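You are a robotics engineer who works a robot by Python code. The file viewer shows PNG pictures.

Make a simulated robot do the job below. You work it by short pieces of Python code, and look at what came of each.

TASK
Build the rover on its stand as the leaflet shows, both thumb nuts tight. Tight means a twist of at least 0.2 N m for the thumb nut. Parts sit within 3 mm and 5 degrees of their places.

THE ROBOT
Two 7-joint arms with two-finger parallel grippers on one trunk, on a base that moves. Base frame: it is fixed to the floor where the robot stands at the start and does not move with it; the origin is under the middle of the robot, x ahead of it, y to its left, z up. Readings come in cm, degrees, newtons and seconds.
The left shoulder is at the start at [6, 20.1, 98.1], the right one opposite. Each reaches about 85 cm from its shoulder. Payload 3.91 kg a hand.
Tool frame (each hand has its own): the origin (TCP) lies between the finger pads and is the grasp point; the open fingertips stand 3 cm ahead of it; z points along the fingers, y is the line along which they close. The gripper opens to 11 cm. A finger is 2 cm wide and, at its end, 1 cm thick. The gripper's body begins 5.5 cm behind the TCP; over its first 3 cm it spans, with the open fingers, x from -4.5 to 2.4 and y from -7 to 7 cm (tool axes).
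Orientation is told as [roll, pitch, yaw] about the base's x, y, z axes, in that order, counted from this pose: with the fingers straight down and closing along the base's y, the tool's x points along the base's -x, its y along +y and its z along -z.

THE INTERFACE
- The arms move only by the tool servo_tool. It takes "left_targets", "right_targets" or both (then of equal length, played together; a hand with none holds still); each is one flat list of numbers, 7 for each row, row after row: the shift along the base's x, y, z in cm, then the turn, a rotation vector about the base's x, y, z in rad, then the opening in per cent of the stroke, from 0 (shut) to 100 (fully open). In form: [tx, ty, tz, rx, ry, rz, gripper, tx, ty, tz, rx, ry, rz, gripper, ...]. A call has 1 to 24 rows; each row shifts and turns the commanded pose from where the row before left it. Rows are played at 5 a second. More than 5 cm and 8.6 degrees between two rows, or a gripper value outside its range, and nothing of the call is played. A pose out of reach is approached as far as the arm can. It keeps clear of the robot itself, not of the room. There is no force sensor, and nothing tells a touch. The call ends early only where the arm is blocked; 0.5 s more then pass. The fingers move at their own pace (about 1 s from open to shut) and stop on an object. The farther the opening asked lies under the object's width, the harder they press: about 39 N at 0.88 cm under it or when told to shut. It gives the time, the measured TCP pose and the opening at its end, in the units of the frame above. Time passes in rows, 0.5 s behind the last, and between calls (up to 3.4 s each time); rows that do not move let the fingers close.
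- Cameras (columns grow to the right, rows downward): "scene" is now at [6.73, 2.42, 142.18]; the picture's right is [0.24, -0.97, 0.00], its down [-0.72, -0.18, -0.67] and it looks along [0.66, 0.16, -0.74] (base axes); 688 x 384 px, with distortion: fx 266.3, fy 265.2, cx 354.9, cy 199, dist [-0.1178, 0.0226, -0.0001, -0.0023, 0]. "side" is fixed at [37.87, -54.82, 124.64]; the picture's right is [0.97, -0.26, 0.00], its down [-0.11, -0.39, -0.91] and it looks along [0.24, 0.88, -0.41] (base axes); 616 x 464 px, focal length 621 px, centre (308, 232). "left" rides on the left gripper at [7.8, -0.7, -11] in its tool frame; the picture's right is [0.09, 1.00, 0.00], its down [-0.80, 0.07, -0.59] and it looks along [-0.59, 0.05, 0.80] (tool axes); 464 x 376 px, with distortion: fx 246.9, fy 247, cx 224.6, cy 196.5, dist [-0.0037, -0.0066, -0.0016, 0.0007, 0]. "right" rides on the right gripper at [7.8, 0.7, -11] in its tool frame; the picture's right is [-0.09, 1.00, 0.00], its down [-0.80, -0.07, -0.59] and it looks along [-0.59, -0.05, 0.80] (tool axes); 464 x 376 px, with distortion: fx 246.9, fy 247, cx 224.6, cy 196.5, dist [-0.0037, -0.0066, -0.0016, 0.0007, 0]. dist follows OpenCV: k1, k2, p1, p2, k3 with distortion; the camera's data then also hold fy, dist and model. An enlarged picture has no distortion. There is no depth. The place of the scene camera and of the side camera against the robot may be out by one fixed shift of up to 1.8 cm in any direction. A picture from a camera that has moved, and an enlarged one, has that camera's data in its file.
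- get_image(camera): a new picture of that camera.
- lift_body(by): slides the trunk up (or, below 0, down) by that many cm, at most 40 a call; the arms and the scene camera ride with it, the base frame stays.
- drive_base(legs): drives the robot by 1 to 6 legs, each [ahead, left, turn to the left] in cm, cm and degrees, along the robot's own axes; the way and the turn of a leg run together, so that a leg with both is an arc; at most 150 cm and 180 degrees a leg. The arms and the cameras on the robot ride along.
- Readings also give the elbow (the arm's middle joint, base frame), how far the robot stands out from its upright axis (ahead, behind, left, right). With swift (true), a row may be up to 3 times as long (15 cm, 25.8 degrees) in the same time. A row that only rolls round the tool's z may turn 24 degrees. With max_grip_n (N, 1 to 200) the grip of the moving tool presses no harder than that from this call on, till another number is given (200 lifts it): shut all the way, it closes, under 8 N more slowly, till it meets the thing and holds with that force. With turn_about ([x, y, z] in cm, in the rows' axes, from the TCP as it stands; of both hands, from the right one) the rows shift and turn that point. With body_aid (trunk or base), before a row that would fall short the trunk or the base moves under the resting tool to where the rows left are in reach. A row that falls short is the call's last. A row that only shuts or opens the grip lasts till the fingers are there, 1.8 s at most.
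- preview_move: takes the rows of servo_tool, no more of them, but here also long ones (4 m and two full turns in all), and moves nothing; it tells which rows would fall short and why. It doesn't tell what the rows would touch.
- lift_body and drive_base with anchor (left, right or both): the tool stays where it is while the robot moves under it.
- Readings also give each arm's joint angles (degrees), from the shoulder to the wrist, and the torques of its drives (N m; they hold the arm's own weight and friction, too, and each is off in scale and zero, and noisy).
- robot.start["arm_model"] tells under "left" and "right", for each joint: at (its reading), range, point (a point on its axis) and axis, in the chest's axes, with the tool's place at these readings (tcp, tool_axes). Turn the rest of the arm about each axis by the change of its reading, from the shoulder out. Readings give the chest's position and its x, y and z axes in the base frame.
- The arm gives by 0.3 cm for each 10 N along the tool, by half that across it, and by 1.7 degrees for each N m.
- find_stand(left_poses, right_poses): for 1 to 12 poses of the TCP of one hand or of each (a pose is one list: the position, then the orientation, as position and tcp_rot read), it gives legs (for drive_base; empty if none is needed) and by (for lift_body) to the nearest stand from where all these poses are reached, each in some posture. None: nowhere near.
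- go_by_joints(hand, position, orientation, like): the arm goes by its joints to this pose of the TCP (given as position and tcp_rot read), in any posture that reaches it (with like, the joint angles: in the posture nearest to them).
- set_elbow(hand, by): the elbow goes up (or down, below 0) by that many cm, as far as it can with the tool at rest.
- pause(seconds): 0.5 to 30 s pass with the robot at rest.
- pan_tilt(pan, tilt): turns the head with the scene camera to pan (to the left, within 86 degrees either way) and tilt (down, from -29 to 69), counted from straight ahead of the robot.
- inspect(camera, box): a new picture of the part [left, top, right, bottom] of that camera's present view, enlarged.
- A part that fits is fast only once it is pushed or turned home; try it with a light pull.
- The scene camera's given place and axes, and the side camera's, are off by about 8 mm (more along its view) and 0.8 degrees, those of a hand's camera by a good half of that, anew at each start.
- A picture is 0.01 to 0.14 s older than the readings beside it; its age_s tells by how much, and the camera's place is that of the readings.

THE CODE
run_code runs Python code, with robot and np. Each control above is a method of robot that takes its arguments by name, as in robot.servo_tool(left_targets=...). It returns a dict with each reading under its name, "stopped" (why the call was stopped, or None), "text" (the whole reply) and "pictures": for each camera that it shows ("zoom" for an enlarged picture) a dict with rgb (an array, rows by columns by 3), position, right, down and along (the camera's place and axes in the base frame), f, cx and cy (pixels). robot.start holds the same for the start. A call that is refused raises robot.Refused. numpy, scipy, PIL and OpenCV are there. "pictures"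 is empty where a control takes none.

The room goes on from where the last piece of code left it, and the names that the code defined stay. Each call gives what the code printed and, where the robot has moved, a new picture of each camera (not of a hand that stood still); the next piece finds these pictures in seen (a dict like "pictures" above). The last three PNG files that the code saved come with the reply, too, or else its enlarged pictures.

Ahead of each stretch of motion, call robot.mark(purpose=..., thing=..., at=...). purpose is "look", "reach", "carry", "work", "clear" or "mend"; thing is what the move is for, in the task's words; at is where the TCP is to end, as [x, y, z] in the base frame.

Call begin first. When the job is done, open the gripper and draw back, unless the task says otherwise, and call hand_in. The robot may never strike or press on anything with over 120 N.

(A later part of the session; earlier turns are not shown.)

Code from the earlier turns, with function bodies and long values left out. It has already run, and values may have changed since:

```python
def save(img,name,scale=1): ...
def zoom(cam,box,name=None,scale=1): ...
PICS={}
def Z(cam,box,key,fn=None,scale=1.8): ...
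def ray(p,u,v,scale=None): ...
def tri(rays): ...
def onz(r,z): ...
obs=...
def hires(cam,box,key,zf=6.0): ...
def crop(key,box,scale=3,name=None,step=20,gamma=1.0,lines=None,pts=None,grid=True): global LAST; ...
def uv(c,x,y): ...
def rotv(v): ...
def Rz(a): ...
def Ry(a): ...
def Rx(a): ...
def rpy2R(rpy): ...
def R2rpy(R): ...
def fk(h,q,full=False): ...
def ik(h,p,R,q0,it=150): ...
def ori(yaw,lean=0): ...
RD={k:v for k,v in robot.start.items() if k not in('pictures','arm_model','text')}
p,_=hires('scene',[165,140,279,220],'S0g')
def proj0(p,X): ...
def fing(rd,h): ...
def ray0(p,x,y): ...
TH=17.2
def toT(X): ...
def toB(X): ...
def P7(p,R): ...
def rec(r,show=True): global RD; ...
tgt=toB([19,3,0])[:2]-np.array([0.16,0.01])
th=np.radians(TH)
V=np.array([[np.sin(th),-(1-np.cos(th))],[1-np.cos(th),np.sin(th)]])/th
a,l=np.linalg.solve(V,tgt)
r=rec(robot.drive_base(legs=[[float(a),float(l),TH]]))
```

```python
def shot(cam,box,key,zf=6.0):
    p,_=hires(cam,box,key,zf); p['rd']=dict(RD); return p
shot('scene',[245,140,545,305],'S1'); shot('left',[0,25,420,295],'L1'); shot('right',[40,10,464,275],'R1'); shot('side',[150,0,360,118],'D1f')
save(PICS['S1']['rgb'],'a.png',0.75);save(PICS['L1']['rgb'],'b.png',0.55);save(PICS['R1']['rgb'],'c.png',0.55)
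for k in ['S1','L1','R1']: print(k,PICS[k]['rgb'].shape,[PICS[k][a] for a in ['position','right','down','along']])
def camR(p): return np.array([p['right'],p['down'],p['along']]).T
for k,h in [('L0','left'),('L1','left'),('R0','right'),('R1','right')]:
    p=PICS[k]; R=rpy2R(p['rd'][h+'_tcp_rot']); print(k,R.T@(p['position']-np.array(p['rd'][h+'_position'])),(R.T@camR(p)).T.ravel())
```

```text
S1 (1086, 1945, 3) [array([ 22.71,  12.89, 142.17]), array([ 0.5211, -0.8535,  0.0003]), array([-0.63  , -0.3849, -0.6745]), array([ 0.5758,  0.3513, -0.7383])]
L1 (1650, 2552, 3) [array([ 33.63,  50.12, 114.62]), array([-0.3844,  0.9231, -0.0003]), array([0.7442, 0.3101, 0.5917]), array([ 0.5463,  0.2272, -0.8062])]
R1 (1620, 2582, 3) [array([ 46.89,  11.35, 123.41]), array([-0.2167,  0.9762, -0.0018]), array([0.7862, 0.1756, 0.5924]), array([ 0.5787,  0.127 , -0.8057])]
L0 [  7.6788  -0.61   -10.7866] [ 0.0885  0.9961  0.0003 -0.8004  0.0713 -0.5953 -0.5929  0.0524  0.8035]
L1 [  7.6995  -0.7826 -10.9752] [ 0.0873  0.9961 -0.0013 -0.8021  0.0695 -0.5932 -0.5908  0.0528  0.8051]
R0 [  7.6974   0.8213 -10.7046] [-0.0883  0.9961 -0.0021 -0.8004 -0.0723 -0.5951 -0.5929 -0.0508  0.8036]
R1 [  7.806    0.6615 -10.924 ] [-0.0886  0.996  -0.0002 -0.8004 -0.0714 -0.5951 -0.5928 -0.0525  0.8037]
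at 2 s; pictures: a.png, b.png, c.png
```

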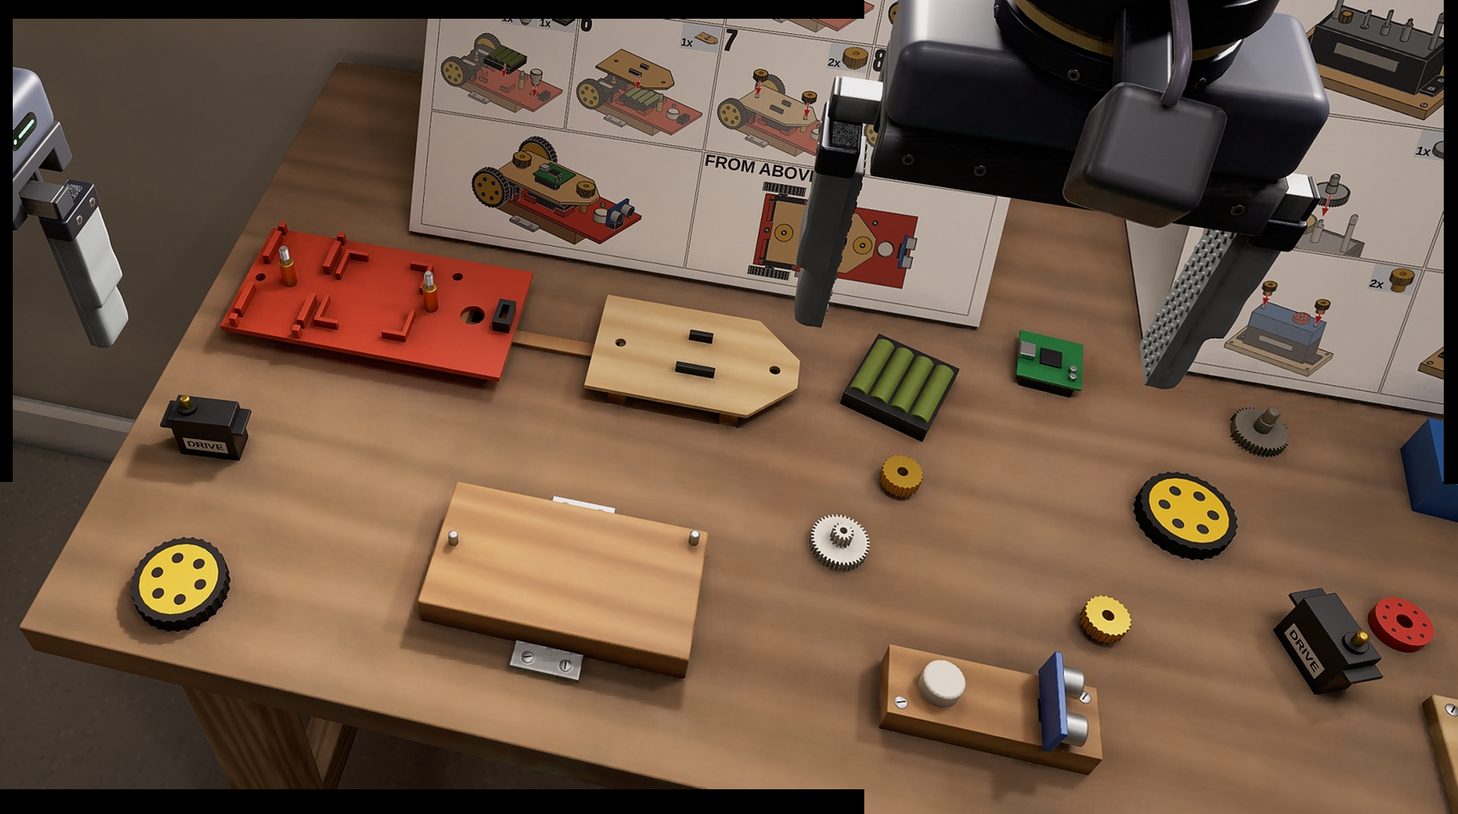

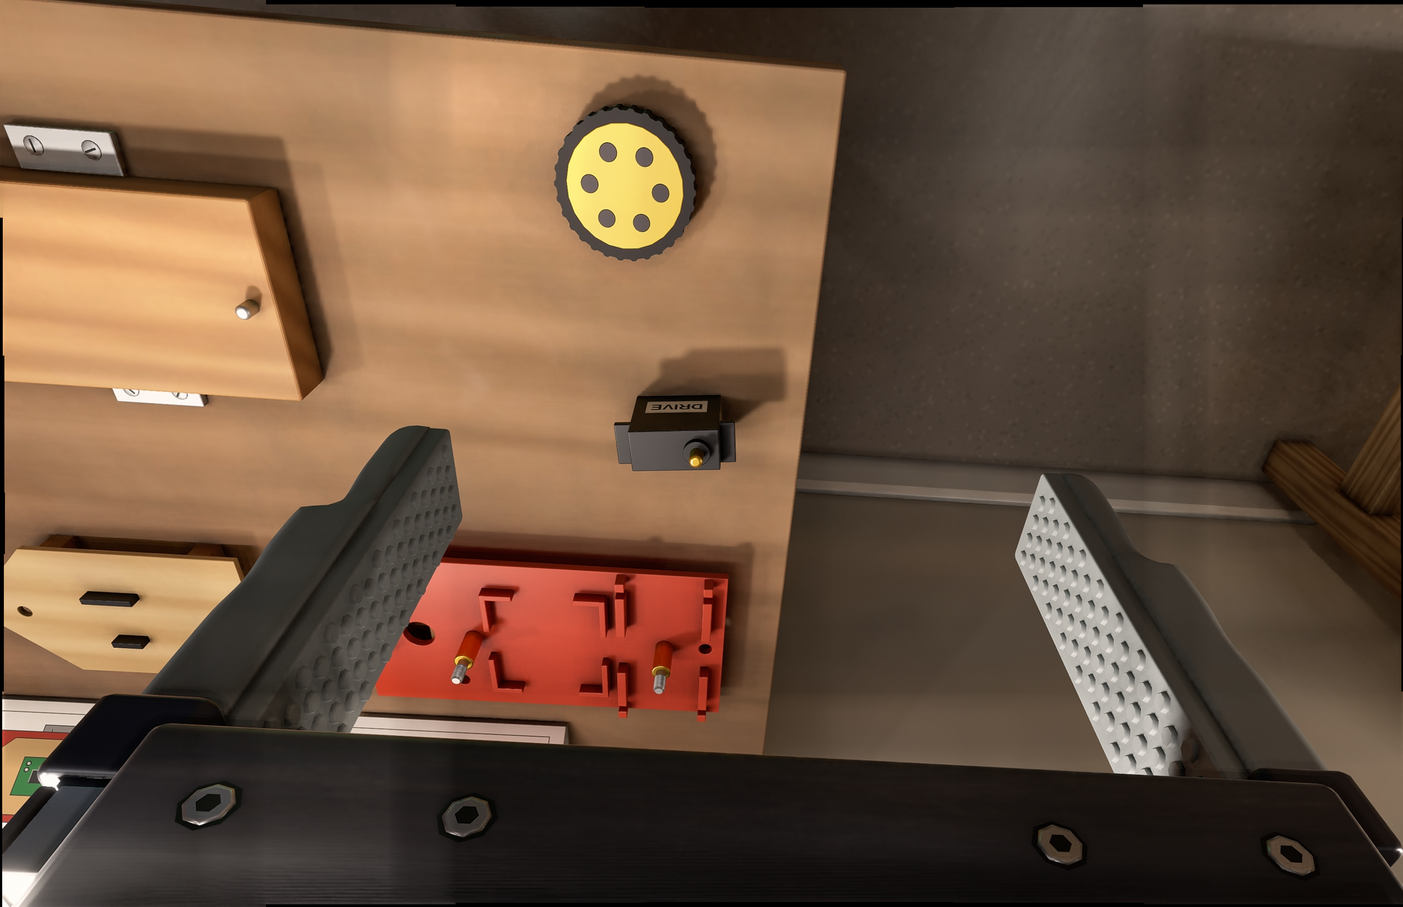

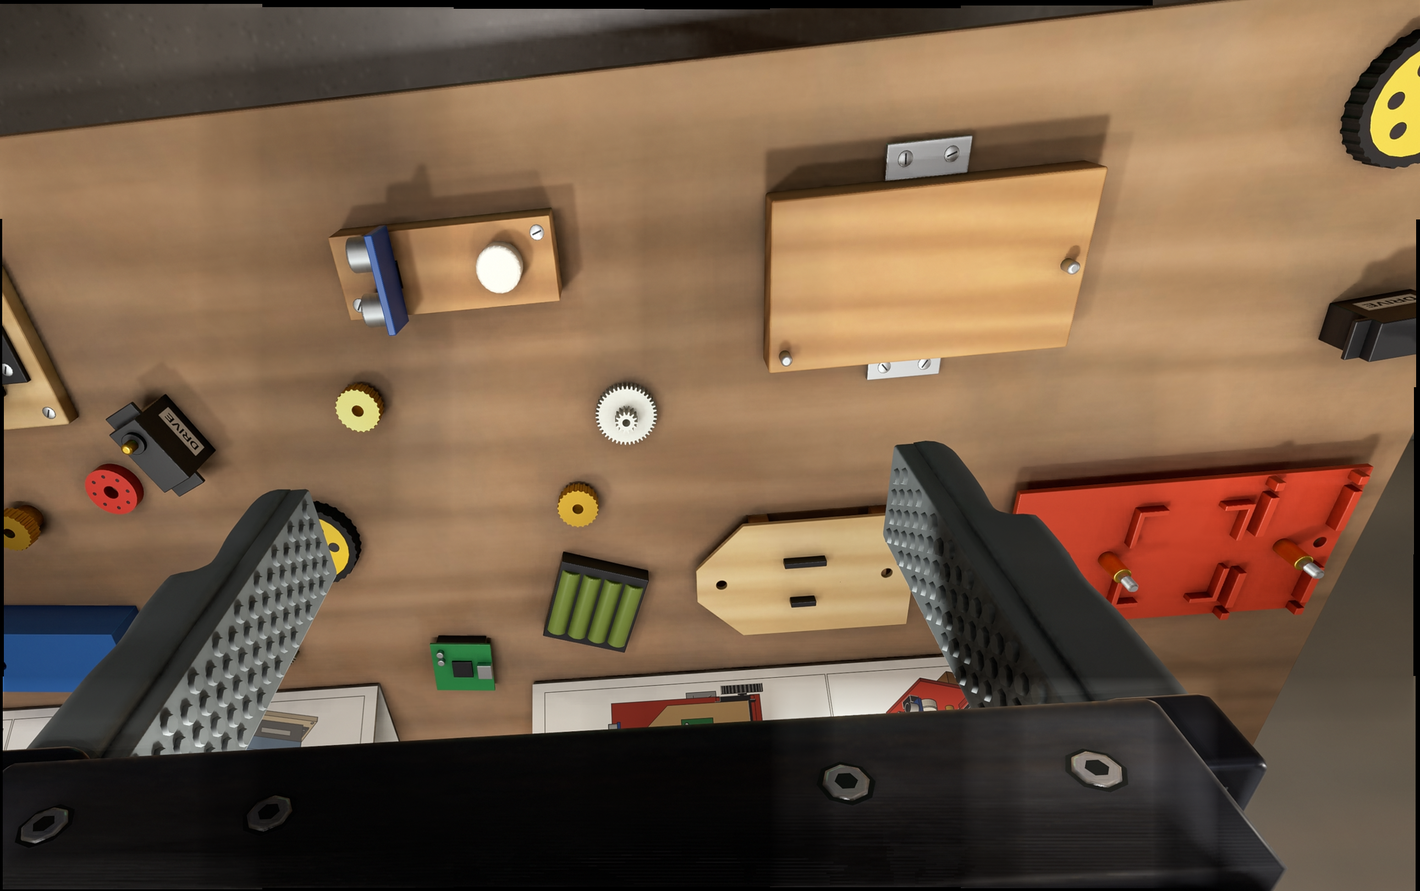

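```python
class PD(dict):
    log=None
    def __getitem__(s,k):
        if s.log is not None: s.log.add(k)
        return dict.__getitem__(s,k)
P=PD(); PRI={}; RB={}; BLK={}
def par(n,v,s,force=False):
    if force or n not in P: P[n]=float(v); PRI[n]=(float(v),s)
def rv(v):
    a=np.sqrt(v[0]*v[0]+v[1]*v[1]+v[2]*v[2])
    if a<1e-12: return np.eye(3)
    K=np.array([[0,-v[2],v[1]],[v[2],0,-v[0]],[-v[1],v[0],0]])/a
    return np.eye(3)+np.sin(a)*K+(1-np.cos(a))*K@K
S6=['.x','.y','.z','.a','.b','.c']
def mkpose(n,t,R=None,st=0.5,sr=2,force=True):
    RB[n]=np.eye(3) if R is None else np.array(R)
    st=np.broadcast_to(st,3);sr=np.broadcast_to(sr,3)
    for i in range(3): par(n+S6[i],t[i],st[i],force); par(n+S6[3+i],0,sr[i],force)
def pose(n): return rv(np.radians([P[n+'.a'],P[n+'.b'],P[n+'.c']]))@RB[n],np.array([P[n+'.x'],P[n+'.y'],P[n+'.z']])
def mul(A,B): return A[0]@B[0],A[0]@B[1]+A[1]
def inv(A): return A[0].T,-A[0].T@A[1]
def app(A,X): return np.asarray(X)@A[0].T+A[1]
def ortho(M): U,_,Vt=np.linalg.svd(M); return U@Vt
NOM={}
for h,s in(('left',-1),('right',1)):
    NOM[h]=(ortho(np.array([[-s*0.0884,0.9961,0],[-0.8006,-s*0.0711,-0.5950],[-0.5927,-s*0.0526,0.8037]]).T),np.array([7.76,s*0.70,-10.9]))
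    mkpose('mnt_'+h,NOM[h][1],NOM[h][0],0.4,0.5)
mkpose('mnt_scene',[0,0,0],None,1.2,0.8)
mkpose('odo',[0,0,0],None,[0.4,0.4,0.01],[0.01,0.01,0.3])
RT=Rz(-TH)
def given(p): return RT@ortho(camR(p)),RT@p['position']
mkpose('cam_side',*given(PICS['D0'])[::-1],1.2,0.8)
def toolread(rd,h): return RT@rpy2R(rd[h+'_tcp_rot']),RT@np.array(rd[h+'_position'])
def avg(A,B): return ortho(A[0]+B[0]),(A[1]+B[1])/2
PRE=set()
def mktool(st,h,rd,pic=None):
    A=toolread(rd,h)
    if pic is not None: A=avg(A,mul(given(pic),inv(NOM[h])))
    mkpose('T%s_%s'%(h[0],st),A[1],A[0],0.07,0.09)
def tool(st,h):
    A=pose('T%s_%s'%(h[0],st))
    return mul(pose('odo'),A) if st in PRE else A
def cam(key):
    p=PICS[key]; c=p['cam']
    if c=='side': return pose('cam_side')
    if c=='scene':
        A=mul(pose('H_'+p.get('head',p['st'])),pose('mnt_scene'))
        return mul(pose('odo'),A) if p['st'] in PRE else A
    return mul(tool(p['st'],c),pose('mnt_'+c))
def proj(key,X,C=None):
    p=PICS[key]; C=cam(key) if C is None else C
    Y=(np.atleast_2d(X)-C[1])@C[0]
    return np.c_[p['f']*Y[:,0]/Y[:,2]+p['cx'],p['f']*Y[:,1]/Y[:,2]+p['cy']]
def rayk(key,x,y):
    p=PICS[key]; C=cam(key); d=C[0]@np.array([(x-p['cx'])/p['f'],(y-p['cy'])/p['f'],1]); return C[1],d/np.linalg.norm(d)
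for k in['D0','S0','L0','R0','D0f','S0f','S0g']: PICS[k]['st']='0'
for k in['S1','L1','R1','D1f']: PICS[k]['st']='1'
PRE.add('0')
for st in '01':
    mktool(st,'left',PICS['L'+st]['rd'],PICS['L'+st]); mktool(st,'right',PICS['R'+st]['rd'],PICS['R'+st])
    A=given(PICS['S'+st]); mkpose('H_'+st,A[1],A[0],0.1 if st=='1' else 0.3,0.1)
COV={}
def solve(free=None,blocks=None,it=6,verbose=False):
    bl={k:BLK[k] for k in (blocks if blocks is not None else BLK)}
    deps={}
    for k,b in bl.items():
        P.log=set(); b['f'](); deps[k]=P.log; P.log=None
    names=sorted(n for n in set().union(*deps.values()) if PRI[n][1]>0 and (free is None or any(n.startswith(f) for f in free)))
    ix={n:i for i,n in enumerate(names)}; N=len(names)
    for _ in range(it):
        H=np.zeros((N,N)); g=np.zeros(N)
        for k,b in bl.items():
            ks=[n for n in deps[k] if n in ix]
            if not ks: continue
            r=b['f']()
            if len(r)==0: continue
            J=np.empty((len(r),len(ks)))
            for j,n in enumerate(ks):
                v=P[n]; P[n]=v+1e-4; J[:,j]=(b['f']()-r)/1e-4; P[n]=v
            w=b.get('w',1.0)/(1+(r/b['c'])**2)**b.get('pw',1) if b.get('c') else b.get('w',1.0)*np.ones(len(r))
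            ii=[ix[n] for n in ks]; H[np.ix_(ii,ii)]+=J.T@(J*w[:,None]); g[ii]+=J.T@(w*r)
        for n,i in ix.items():
            m,s=PRI[n]; H[i,i]+=1/s**2; g[i]+=(P[n]-m)/s**2
        d=-np.linalg.solve(H,g)
        for n,i in ix.items(): P[n]+=d[i]
        if np.abs(d).max()<2e-3: break
    sd=np.sqrt(np.diag(np.linalg.inv(H)))
    for n,i in ix.items(): COV[n]=sd[i]
def show(*pre):
    for q in pre:
        ks=[n for n in P if n.startswith(q)]
        print(q,' '.join('%s=%.3f(%.3f)'%(n[len(q):],P[n],COV.get(n,0)) for n in ks))
def addpt(key,name,Xf,xy,sig=2.0,c=3):
    xy=np.array(xy,float); BLK[(key,'pt',name)]=dict(f=lambda:(proj(key,Xf())[0]-xy)/sig,c=c)
def freept(n): return lambda: np.array([P['pt_%s.x'%n],P['pt_%s.y'%n],P['pt_%s.z'%n]])
clk={
('S1',0.75):dict(pinA=(453,535),pinB=(694,535),st_nl=(419,602),st_nr=(689,662),st_fl=(457,483),st_fr=(708,532),screw1=(527,657),screw2=(565,665),wheelL=(180,579),wheelR=(1188,510),nut1=(902,471),nut2=(1107,615),caster=(942,680),deckh1=(620,342),deckh2=(774,370),servoL=(183,399),servoR=(1364,635),post1=(283,248),post2=(428,273),ch_nl=(220,324),ch_nr=(499,375),ch_fr=(534,272),holeA=(260,277),holeB=(457,276),gear=(843,529),bsa=(901,702),bsb=(1084,697),tc=(20,629)),
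('L1',0.55):dict(pinA=(242,313),st_nl=(249,200),st_fl=(302,400),screw1=(91,150),screw2=(33,145),wheelL=(625,187),servoL=(696,461),post1=(659,690),post2=(457,680),holeA=(705,649),ch_nl=(728,578),deckh2=(25,611),tc=(846,71)),
('R1',0.55):dict(pinA=(1073,268),pinB=(786,360),st_nl=(1106,167),st_nr=(771,201),st_fl=(1067,346),st_fr=(770,372),screw1=(951,153),screw2=(905,159),nut1=(577,509),nut2=(357,411),caster=(499,268),deckh1=(886,573),deckh2=(721,584),servoR=(127,449),post1=(1319,573),post2=(1133,585),holeA=(1319,542),ch_nl=(1373,467),ch_nr=(1021,493),gear=(626,423),bsa=(536,232)),
('D0',0.45):dict(pinA=(296,218),pinB=(469,294),st_nl=(227,243),st_nr=(359,353),st_fl=(349,211),st_fr=(490,311),screw1=(265,322),screw2=(283,337),wheelL=(114,182),wheelR=(1021,535),nut1=(736,373),nut2=(789,532),caster=(534,444),deckh1=(605,210),deckh2=(717,275),servoL=(227,85),servoR=(1010,616),post1=(403,49),post2=(484,92),ch_nl=(323,94),ch_nr=(473,187),ch_fr=(597,153),holeA=(388,84),holeB=(532,134),gear=(613,369),bsa=(486,455),bsb=(660,540),tc=(7,173)),
('S0',0.8):dict(pinA=(414,344),pinB=(633,295),st_nl=(394,404),st_nr=(649,391),st_fl=(409,306),st_fr=(645,294),screw1=(507,430),screw2=(542,428),wheelL=(157,448),nut1=(803,212),nut2=(984,278),caster=(860,350),deckh1=(536,166),deckh2=(679,159),servoL=(121,290),servoR=(1168,236),post2=(339,139),ch_nl=(141,233),ch_nr=(430,218),ch_fr=(443,128),holeB=(370,145),gear=(761,267),bsa=(830,378),bsb=(973,338),tc=(3,531)),
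('L0',0.5):dict(pinA=(653,291),pinB=(443,380),st_nl=(653,216),st_fl=(687,335),screw1=(530,208),screw2=(492,217),wheelL=(925,122),ch_nr=(713,436),post1=(987,487),gear=(346,425),bsa=(198,316),tc=(1093,4)),
}
allp={}
for (k,s),d in clk.items():
    for n,xy in d.items(): allp.setdefault(n,[]).append((k,((xy[0]+0.5)/s,(xy[1]+0.5)/s)))
for n,L in allp.items():
    X,_=tri([rayk(k,*xy) for k,xy in L])
    for i in range(3): par('pt_'+n+S6[i],X[i],5,True)
    for k,xy in L: addpt(k,n,freept(n),xy,2.0)
# gripper marks in the tool frame
par('g.bx',2.4,0.15);par('g.bz',-6.5,1);par('g.by1',2.4,1);par('g.by2',4.4,1);par('g.w',0.95,0.06);par('g.zt',3.0,0.05);par('g.b',0.05,0.05)
def gpt(n,gap=11.0):
    s=1 if n[-1]=='+' else -1
    if n[0]=='b': return np.array([P['g.bx'],s*P['g.by'+n[1]],P['g.bz']])
    return np.array([(1 if n[1]=='p' else -1)*P['g.w'],s*(gap/2+P['g.b']),P['g.zt']])
gclk={('L1','left',0.55):{'b2-':(208,805),'b1-':(466,817),'b1+':(1059,845),'b2+':(1290,855),'fp-':(449,431),'fm-':(462,519),'fp+':(1044,474),'fm+':(1015,555)},
('R1','right',0.55):{'b2-':(43,825),'b1-':(269,814),'b1+':(847,782),'b2+':(1096,769),'fp-':(306,490),'fm-':(335,570),'fp+':(896,446),'fm+':(884,535)},
('S1','right',0.75):{'b2+':(908,160),'b1+':(980,171),'b2-':(1238,210),'fp-':(1146,384),'fp+':(822,326)},
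('S0f','right',1.5):{'b2+':(308,305),'b1+':(452,327),'b2-':(965,405),'fp-':(784,754),'fp+':(138,639)},
('S0','left',0.8):{'b2+':(9,177),'b1+':(58,185),'b1-':(128,200),'b2-':(178,209)}}
for (k,h,s),d in gclk.items():
    if k=='S0': continue
    for n,xy in d.items():
        addpt(k,h+n,(lambda k=k,h=h,n=n:app(tool(PICS[k]['st'],h),gpt(n))),((xy[0]+.5)/s,(xy[1]+.5)/s),2.0 if n[0]=='b' else 4.0)
for b in BLK.values(): b['c0']=b['c']; b['c']=None
solve(it=5)
for b in BLK.values(): b['c']=b['c0']
solve(it=8)
show('g.','mnt_left','mnt_right','mnt_scene','cam_side','odo','Tl_0','Tl_1','Tr_0','Tr_1')
for n in allp: print(n,freept(n)().round(2),[ (k,np.round(np.linalg.norm(BLK[(k,'pt',n)]['f']())*2,1)) for k,_ in allp[n] if np.linalg.norm(BLK[(k,'pt',n)]['f']())>1.2])
print([(k[0],k[2],np.round(b['f'](),1)) for k,b in BLK.items() if k[2][:4] in('left','righ')])
```

```text
g. bx=2.312(0.062) bz=-6.329(0.091) by1=2.509(0.018) by2=4.571(0.031) w=0.942(0.017) zt=2.995(0.049) b=0.060(0.032)
mnt_left .x=8.087(0.068) .a=-0.332(0.075) .y=-0.639(0.019) .b=0.182(0.221) .z=-10.574(0.098) .c=0.269(0.096)
mnt_right .x=7.623(0.068) .a=0.206(0.078) .y=1.011(0.021) .b=0.036(0.212) .z=-11.090(0.097) .c=-0.348(0.092)
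mnt_scene .x=0.174(0.164) .a=0.174(0.204) .y=0.542(0.200) .b=-0.315(0.138) .z=-0.811(0.178) .c=0.024(0.115)
cam_side .x=19.647(0.215) .a=0.142(0.127) .y=-63.120(0.265) .b=0.069(0.244) .z=123.493(0.272) .c=0.408(0.114)
odo .x=0.029(0.101) .a=0.000(0.010) .y=0.046(0.142) .b=-0.000(0.010) .z=0.000(0.010) .c=0.042(0.107)
Tl_0 .x=44.941(0.065) .a=0.018(0.080) .y=23.035(0.064) .b=0.023(0.082) .z=103.692(0.057) .c=0.014(0.080)
Tl_1 .x=54.665(0.061) .a=0.011(0.079) .y=38.705(0.064) .b=-0.029(0.083) .z=103.628(0.056) .c=0.019(0.076)
Tr_0 .x=33.328(0.065) .a=-0.003(0.087) .y=-17.676(0.064) .b=0.001(0.089) .z=112.449(0.065) .c=-0.001(0.089)
Tr_1 .x=55.871(0.061) .a=0.005(0.076) .y=-3.672(0.062) .b=0.013(0.084) .z=112.494(0.057) .c=-0.000(0.079)
pinA [59.36 18.54 81.19] []
pinB [62.84  4.84 81.21] []
st_nl [55.25 19.45 80.24] [('S0', np.float64(2.7)), ('L0', np.float64(2.7))]
st_nr [55.49  3.89 80.26] []
st_fl [63.48 19.58 80.27] [('R1', np.float64(3.1))]
st_fr [63.76  4.13 80.25] []
screw1 [54.37 12.77 78.35] []
screw2 [54.41 10.58 78.39] []
wheelL [53.69 33.76 79.16] []
wheelR [ 73.29 -24.17  79.2 ] []
nut1 [71.6  -7.07 79.51] []
nut2 [ 64.55 -18.81  79.45] []
caster [57.31 -9.36 81.3 ] [('D0', np.float64(2.9))]
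deckh1 [77.42 12.07 79.81] []
deckh2 [77.57  1.6  79.77] []
servoL [63.62 37.25 82.84] []
servoR [ 64.55 -30.61  82.79] []
post1 [76.97 35.96 83.37] []
post2 [77.16 25.53 83.32] [('R1', np.float64(4.1))]
ch_nl [72.02 39.2  79.87] []
ch_nr [72.37 19.35 79.83] [('S1', np.float64(3.2))]
ch_fr [82.15 19.35 79.97] []
holeA [76.97 38.24 79.93] []
holeB [80.52 24.62 79.87] []
gear [66.23 -3.73 79.76] []
bsa [56.   -7.46 80.15] []
bsb [ 58.76 -16.96  80.12] []
tc [49.12 41.95 77.83] [('S1', np.float64(2.4)), ('L0', np.float64(41.5))]
[('L1', 'leftb2-', array([ 0.1, -0.2])), ('L1', 'leftb1-', array([ 0. , -0.1])), ('L1', 'leftb1+', array([ 0.3, -0.2])), ('L1', 'leftb2+', array([-0.1,  0.5])), ('L1', 'leftfp-', array([-0.6,  0. ])), ('L1', 'leftfm-', array([-0.5, -0.4])), ('L1', 'leftfp+', array([-0.6,  0. ])), ('L1', 'leftfm+', array([0.3, 0. ])), ('R1', 'rightb2-', array([0.4, 0.3])), ('R1', 'rightb1-', array([-0.2, -0.7])), ('R1', 'rightb1+', array([-0.5,  0.3])), ('R1', 'rightb2+', array([ 0.6, -0. ])), ('R1', 'rightfp-', array([ 0.1, -0.1])), ('R1', 'rightfm-', array([-0.2,  1. ])), ('R1', 'rightfp+', array([-0.7, -0. ])), ('R1', 'rightfm+', array([-0.4, -0.2])), ('S1', 'rightb2+', array([ 0.1, -0.1])), ('S1', 'rightb1+', array([ 0. , -0.1])), ('S1', 'rightb2-', array([0.1, 0.1])), ('S1', 'rightfp-', array([0. , 0.1])), ('S1', 'rightfp+', array([-0.1,  0.3])), ('S0f', 'rightb2+', array([0.3, 0. ])), ('S0f', 'rightb1+', array([-0.1, -0. ])), ('S0f', 'rightb2-', array([-0.1,  0. ])), ('S0f', 'rightfp-', array([-0.1, -0. ])), ('S0f', 'rightfp+', array([-0. ,  0.1]))]
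at 2 s; pictures: none, as the robot has not moved
```

```python
del BLK[('L0','pt','tc')]
c=('D0',700,85,2)
def bp(c,x,y,z): return onz(rayk(c[0],*uv(c,x,y)),z)
def ht(c,base,x,y):
    o,d=rayk(c[0],*uv(c,x,y)); t=np.dot((base-o)[:2],d[:2])/np.dot(d[:2],d[:2]); return (o+t*d)[2]
zc=79.88
nl,nr,fr=bp(c,35,247,zc),bp(c,704,664,zc),bp(c,1253,513,zc); print(nl,nr,fr,ht(c,nr,705,691)-zc)
O=(nl+fr)/2; Rc=Rz(0.9)
def loc(x,y,dz=0): return ((bp(c,x,y,zc+dz)-O)@Rc).round(2)
print('O',O,loc(35,247),loc(704,664),loc(1253,513))
for n,b,t in [('rpost',(74,267),(73,211)),('rrib',(129,254),(127,203)),('fpost',(216,354),(214,298)),('frib',(269,343),(268,292)),('L1',(365,380),(364,343)),('L2',(535,481),(535,441)),('sock',(916,591),(915,534)),('so2',(752,452),(752,324)),('stud',(752,452),(752,238))]:
    print(n,loc(*b),round(ht(c,bp(c,*b,zc),*t)-zc,2))
print('rpost',loc(101,262),loc(63,259),'rrib',loc(262,223),loc(113,246),'fpost',loc(243,348),loc(203,347),'frib',loc(255,334),loc(405,258,.7))
print('Lr',loc(312,310,.5),loc(381,339,.5),loc(451,285,.5),'Lf',loc(666,409,.5),loc(474,408,.5))
print('sock',loc(870,507,.75),loc(1032,502,.75),[loc(*q,.75) for q in [(906,506),(978,489),(997,499),(925,518)]])
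print('holes',loc(302,207),loc(346,205),loc(940,427),loc(988,426),loc(808,515),loc(856,492))
c=('D0',130,160,2.5); zt=78.0
a,b,d=bp(c,852,430,zt),bp(c,1016,526,zt),bp(c,1149,488,zt); print('servo',a,b,d,np.linalg.norm(a-b),np.linalg.norm(d-b),ht(c,b,1001,245)-zt,ht(c,b,1003,298)-zt,ht(c,b,1004,320)-zt)
crop('D0',[1000,760,1900,1380],1.5,'a.png',gamma=0.8); crop('D0',[1160,390,2080,900],1.5,'b.png',gamma=0.7); crop('D0',[2150,780,2500,1010],3,'c.png',gamma=0.55)
```

```text
[72.0093 39.2302 79.88  ] [72.2723 19.2113 79.88  ] [82.2465 19.5093 79.88  ] -0.42495520041727275
O [77.1279 29.3698 79.88  ] [-4.96  9.94  0.  ] [ -5.01 -10.08   0.  ] [ 4.96 -9.94  0.  ]
rpost [-4.87  8.79  0.  ] 0.97
rrib [-3.83  8.81  0.  ] 0.89
fpost [-4.85  4.19  0.  ] 0.95
frib [-3.91  4.14  0.  ] 0.87
L1 [-3.45  1.95  0.  ] 0.62
L2 [-3.41 -2.99  0.  ] 0.66
sock [-0.96 -9.59  0.  ] 0.91
so2 [-0.01 -3.83  0.  ] 2.11
stud [-0.01 -3.83  0.  ] 3.5
rpost [-4.39  8.75  0.  ] [-4.84  9.2   0.  ] rrib [-1.28  8.86  0.  ] [-3.87  9.28  0.  ] fpost [-4.37  4.18  0.  ] [-4.88  4.56  0.  ] frib [-3.9  4.6  0. ] [-1.08  4.62  0.7 ]
Lr [-3.25  3.9   0.5 ] [-2.98  2.23  0.5 ] [-0.82  3.63  0.5 ] Lf [-0.83 -2.67  0.5 ] [-3.28 -1.02  0.5 ]
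sock [-0.74 -8.07  0.75] [ 1.38 -9.22  0.75] [array([-0.27, -8.33,  0.75]), array([ 1.  , -8.38,  0.75]), array([ 1.01, -8.84,  0.75]), array([-0.3 , -8.85,  0.75])]
holes [-0.34  9.15  0.  ] [0.32 8.83 0.  ] [ 2.99 -4.57  0.  ] [ 3.63 -4.95  0.  ] [-0.68 -6.35  0.  ] [ 0.43 -6.01  0.  ]
servo [62.5501 38.0999 78.    ] [62.9864 34.2064 78.    ] [64.9024 34.4107 78.    ] 3.917820880752393 1.9267667346905106 3.723538778152772 3.029276005613724 2.7399693249408017
a.png = ('D0', 1000, 760, 1.5)
b.png = ('D0', 1160, 390, 1.5)
c.png = ('D0', 2150, 780, 3)
at 2 s; pictures: a.png, b.png, c.png
```

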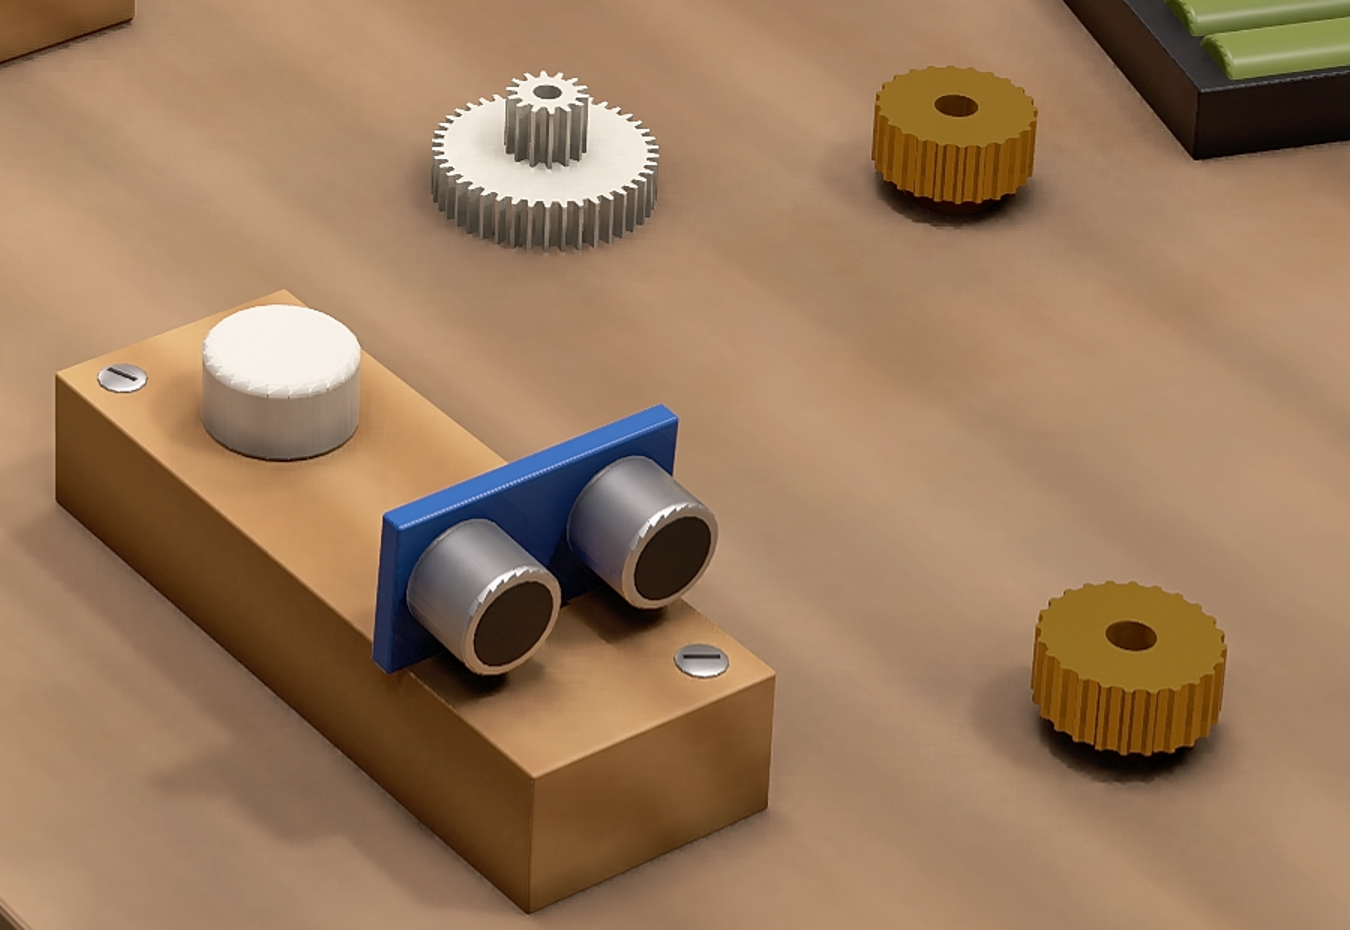

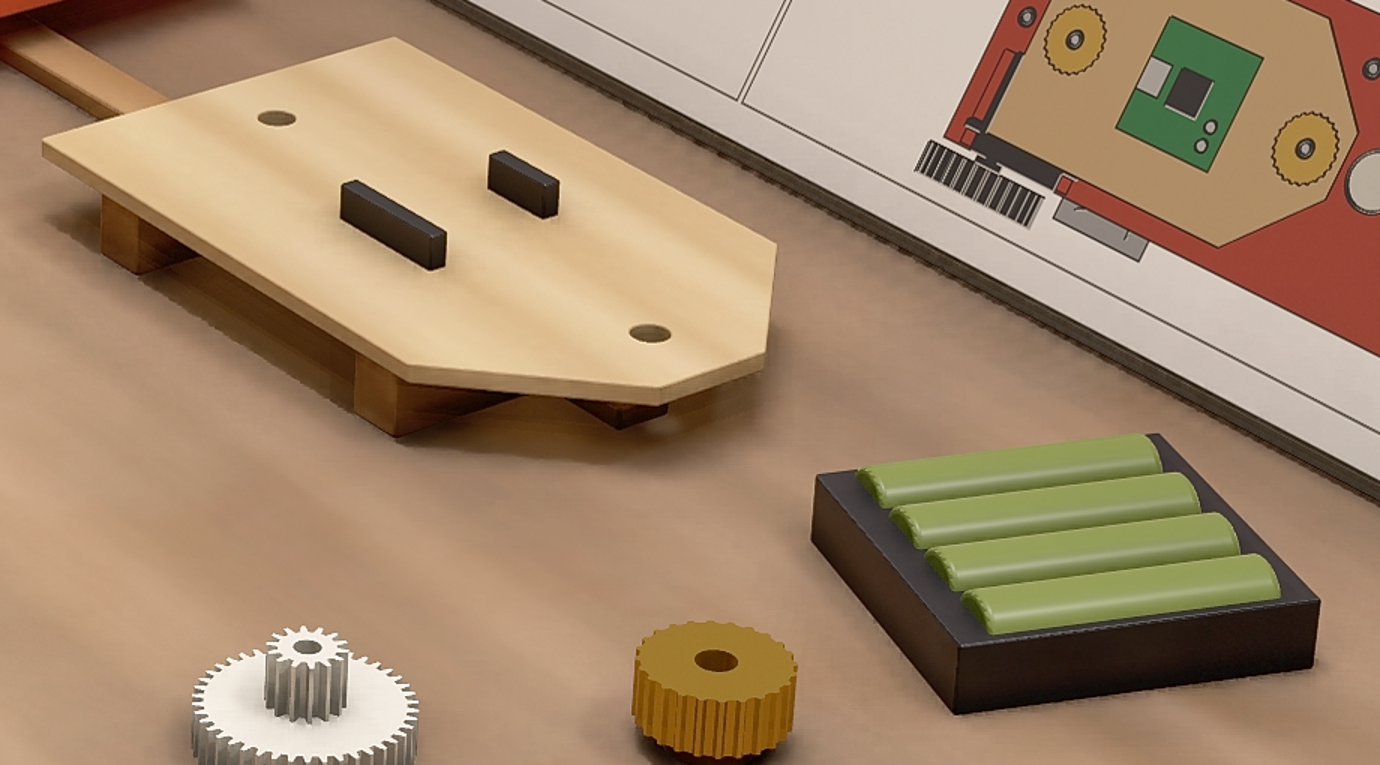

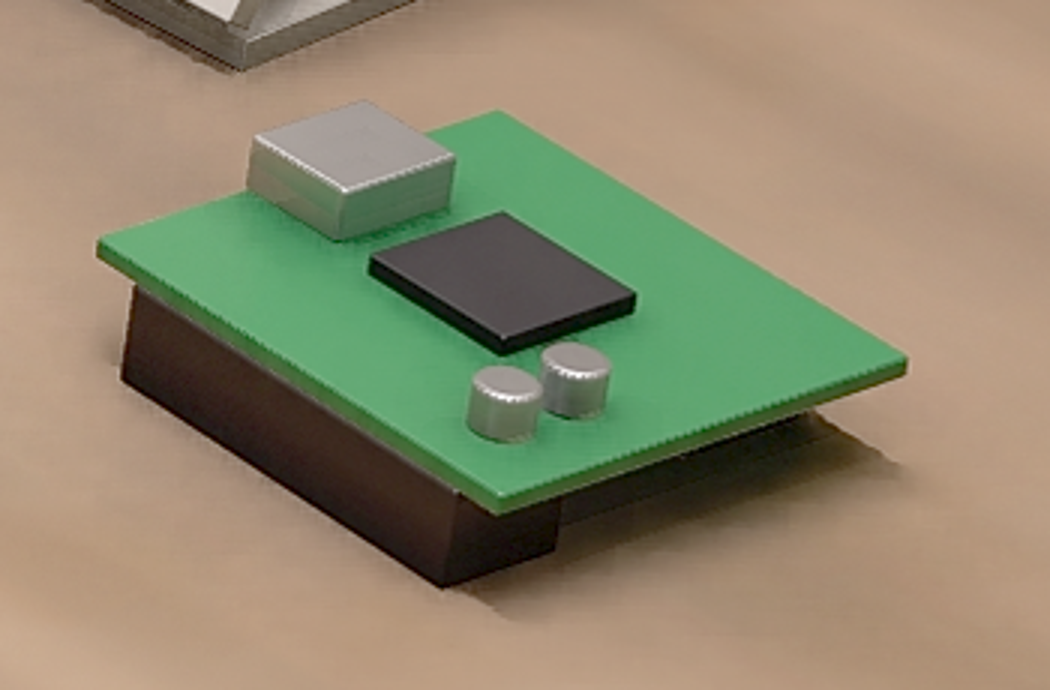

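```python
np.set_printoptions(precision=2)
c=('D0',1160,390,1.5); zd=79.8
h1,h2=bp(c,276,118,zd),bp(c,650,333,zd); Od=(h1+h2)/2; yd=np.degrees(np.arctan2(*(h1-h2)[:2]*[-1,1])); print('deck',Od,yd,np.linalg.norm(h1-h2))
ld=lambda x,y,dz=0:(bp(c,x,y,zd+dz)-Od)@Rz(yd)
print([ld(*q) for q in[(42,139),(410,366),(661,389),(765,352),(777,244),(395,37)]],ht(c,bp(c,410,366,zd),410,381)-zd)
print('hdr',ld(341,217),ld(430,270),ld(445,265),ht(c,bp(c,430,270,zd),430,236)-zd,ld(488,187),ld(545,218),ld(558,213))
a,b,d=bp(c,811,538,zt),bp(c,954,714,zt),bp(c,1313,667,zt); print('batt',a,b,d,(a+d)/2,np.linalg.norm(a-b),np.linalg.norm(d-b),np.degrees(np.arctan2(*(d-b)[1::-1])),ht(c,b,959,647)-zt)
c=('D0',2150,780,3); b=bp(c,443,589,zt); print('board skirt',bp(c,121,379,zt),b,bp(c,555,549,zt),ht(c,b,459,490)-zt)
zb=79.15
q=[bp(c,*x,zb) for x in[(97,243),(498,498),(907,359),(498,109)]]; print(q,np.mean(q,0),[np.linalg.norm(q[i]-q[i-1]) for i in range(4)],np.degrees(np.arctan2(*(q[2]-q[1])[1::-1])))
print('usb',[bp(c,*x,zb) for x in[(247,187),(337,241),(450,205)]],'chip',[bp(c,*x,zb) for x in[(368,274),(503,355),(635,311)]])
c=('D0',1000,760,1.5); a,b,d=bp(c,55,501,zt),bp(c,528,913,zt),bp(c,768,807,zt); print('blk',a,b,d,ht(c,b,534,778)-zt)
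c2=('S1',0,0,0.75)
for n,p1,p2 in[('sens top near',(391,522),(1051,711)),('sens top far',(669,412),(1059,654)),('sens bot near',(381,666),(1046,749))]:
    print(n,tri([rayk('D0',*uv(c,*p1)),rayk('S1',*uv(c2,*p2))]))
crop('S1',[1130,760,1560,1060],3,'a.png',gamma=0.8);crop('R1',[560,340,1060,820],2,'b.png',gamma=0.8)
```

```text
deck [77.44  6.8  79.8 ] 0.9668671627624694 10.474598727964441
[array([-4.17,  6.86, -0.  ]), array([-4.22, -3.95, -0.  ]), array([-1.22, -6.91, -0.  ]), array([ 1.17, -6.85, -0.  ]), array([ 4.18, -3.83,  0.  ]), array([ 4.17,  6.93, -0.  ])] -0.28526634910780047
hdr [-1.61  1.25 -0.  ] [-1.62 -1.28 -0.  ] [-1.28 -1.27 -0.  ] 0.6616190395376265 [ 1.39  0.78 -0.  ] [ 1.42 -0.77 -0.  ] [ 1.75 -0.74 -0.  ]
batt [77.32 -2.97 78.  ] [75.42 -8.45 78.  ] [ 81.26 -10.41  78.  ] [79.29 -6.69 78.  ] 5.798874515992159 6.159222168586643 -18.547624918076686 1.2068378251208287
board skirt [ 81.88 -14.62  78.  ] [ 81.61 -17.96  78.  ] [ 82.76 -18.03  78.  ] 0.8621629140529166
[array([ 81.68, -14.38,  79.15]), array([ 81.37, -18.48,  79.15]), array([ 85.53, -18.79,  79.15]), array([ 85.9 , -14.63,  79.15])] [ 83.62 -16.57  79.15] [np.float64(4.231690788705322), np.float64(4.111597235802377), np.float64(4.171726810399327), np.float64(4.175885038856027)] -4.302187711962162
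usb [array([ 83.31, -14.41,  79.15]), array([ 83.26, -15.34,  79.15]), array([ 84.42, -15.43,  79.15])] chip [array([ 83.07, -15.8 ,  79.15]), array([ 83.  , -17.14,  79.15]), array([ 84.36, -17.24,  79.15])]
blk [55.27 -6.86 78.  ] [ 55.48 -17.75  78.  ] [ 59.43 -17.67  78.  ] 2.0890793494418176
sens top near (array([ 56.01, -14.43,  82.09]), [0.42, 0.42])
sens top far (array([ 59.62, -14.99,  82.5 ]), [0.02, 0.02])
sens bot near (array([ 55.24, -14.86,  80.15]), [0.06, 0.06])
a.png = ('S1', 1130, 760, 3)
b.png = ('R1', 560, 340, 2)
at 2 s; pictures: a.png, b.png
```

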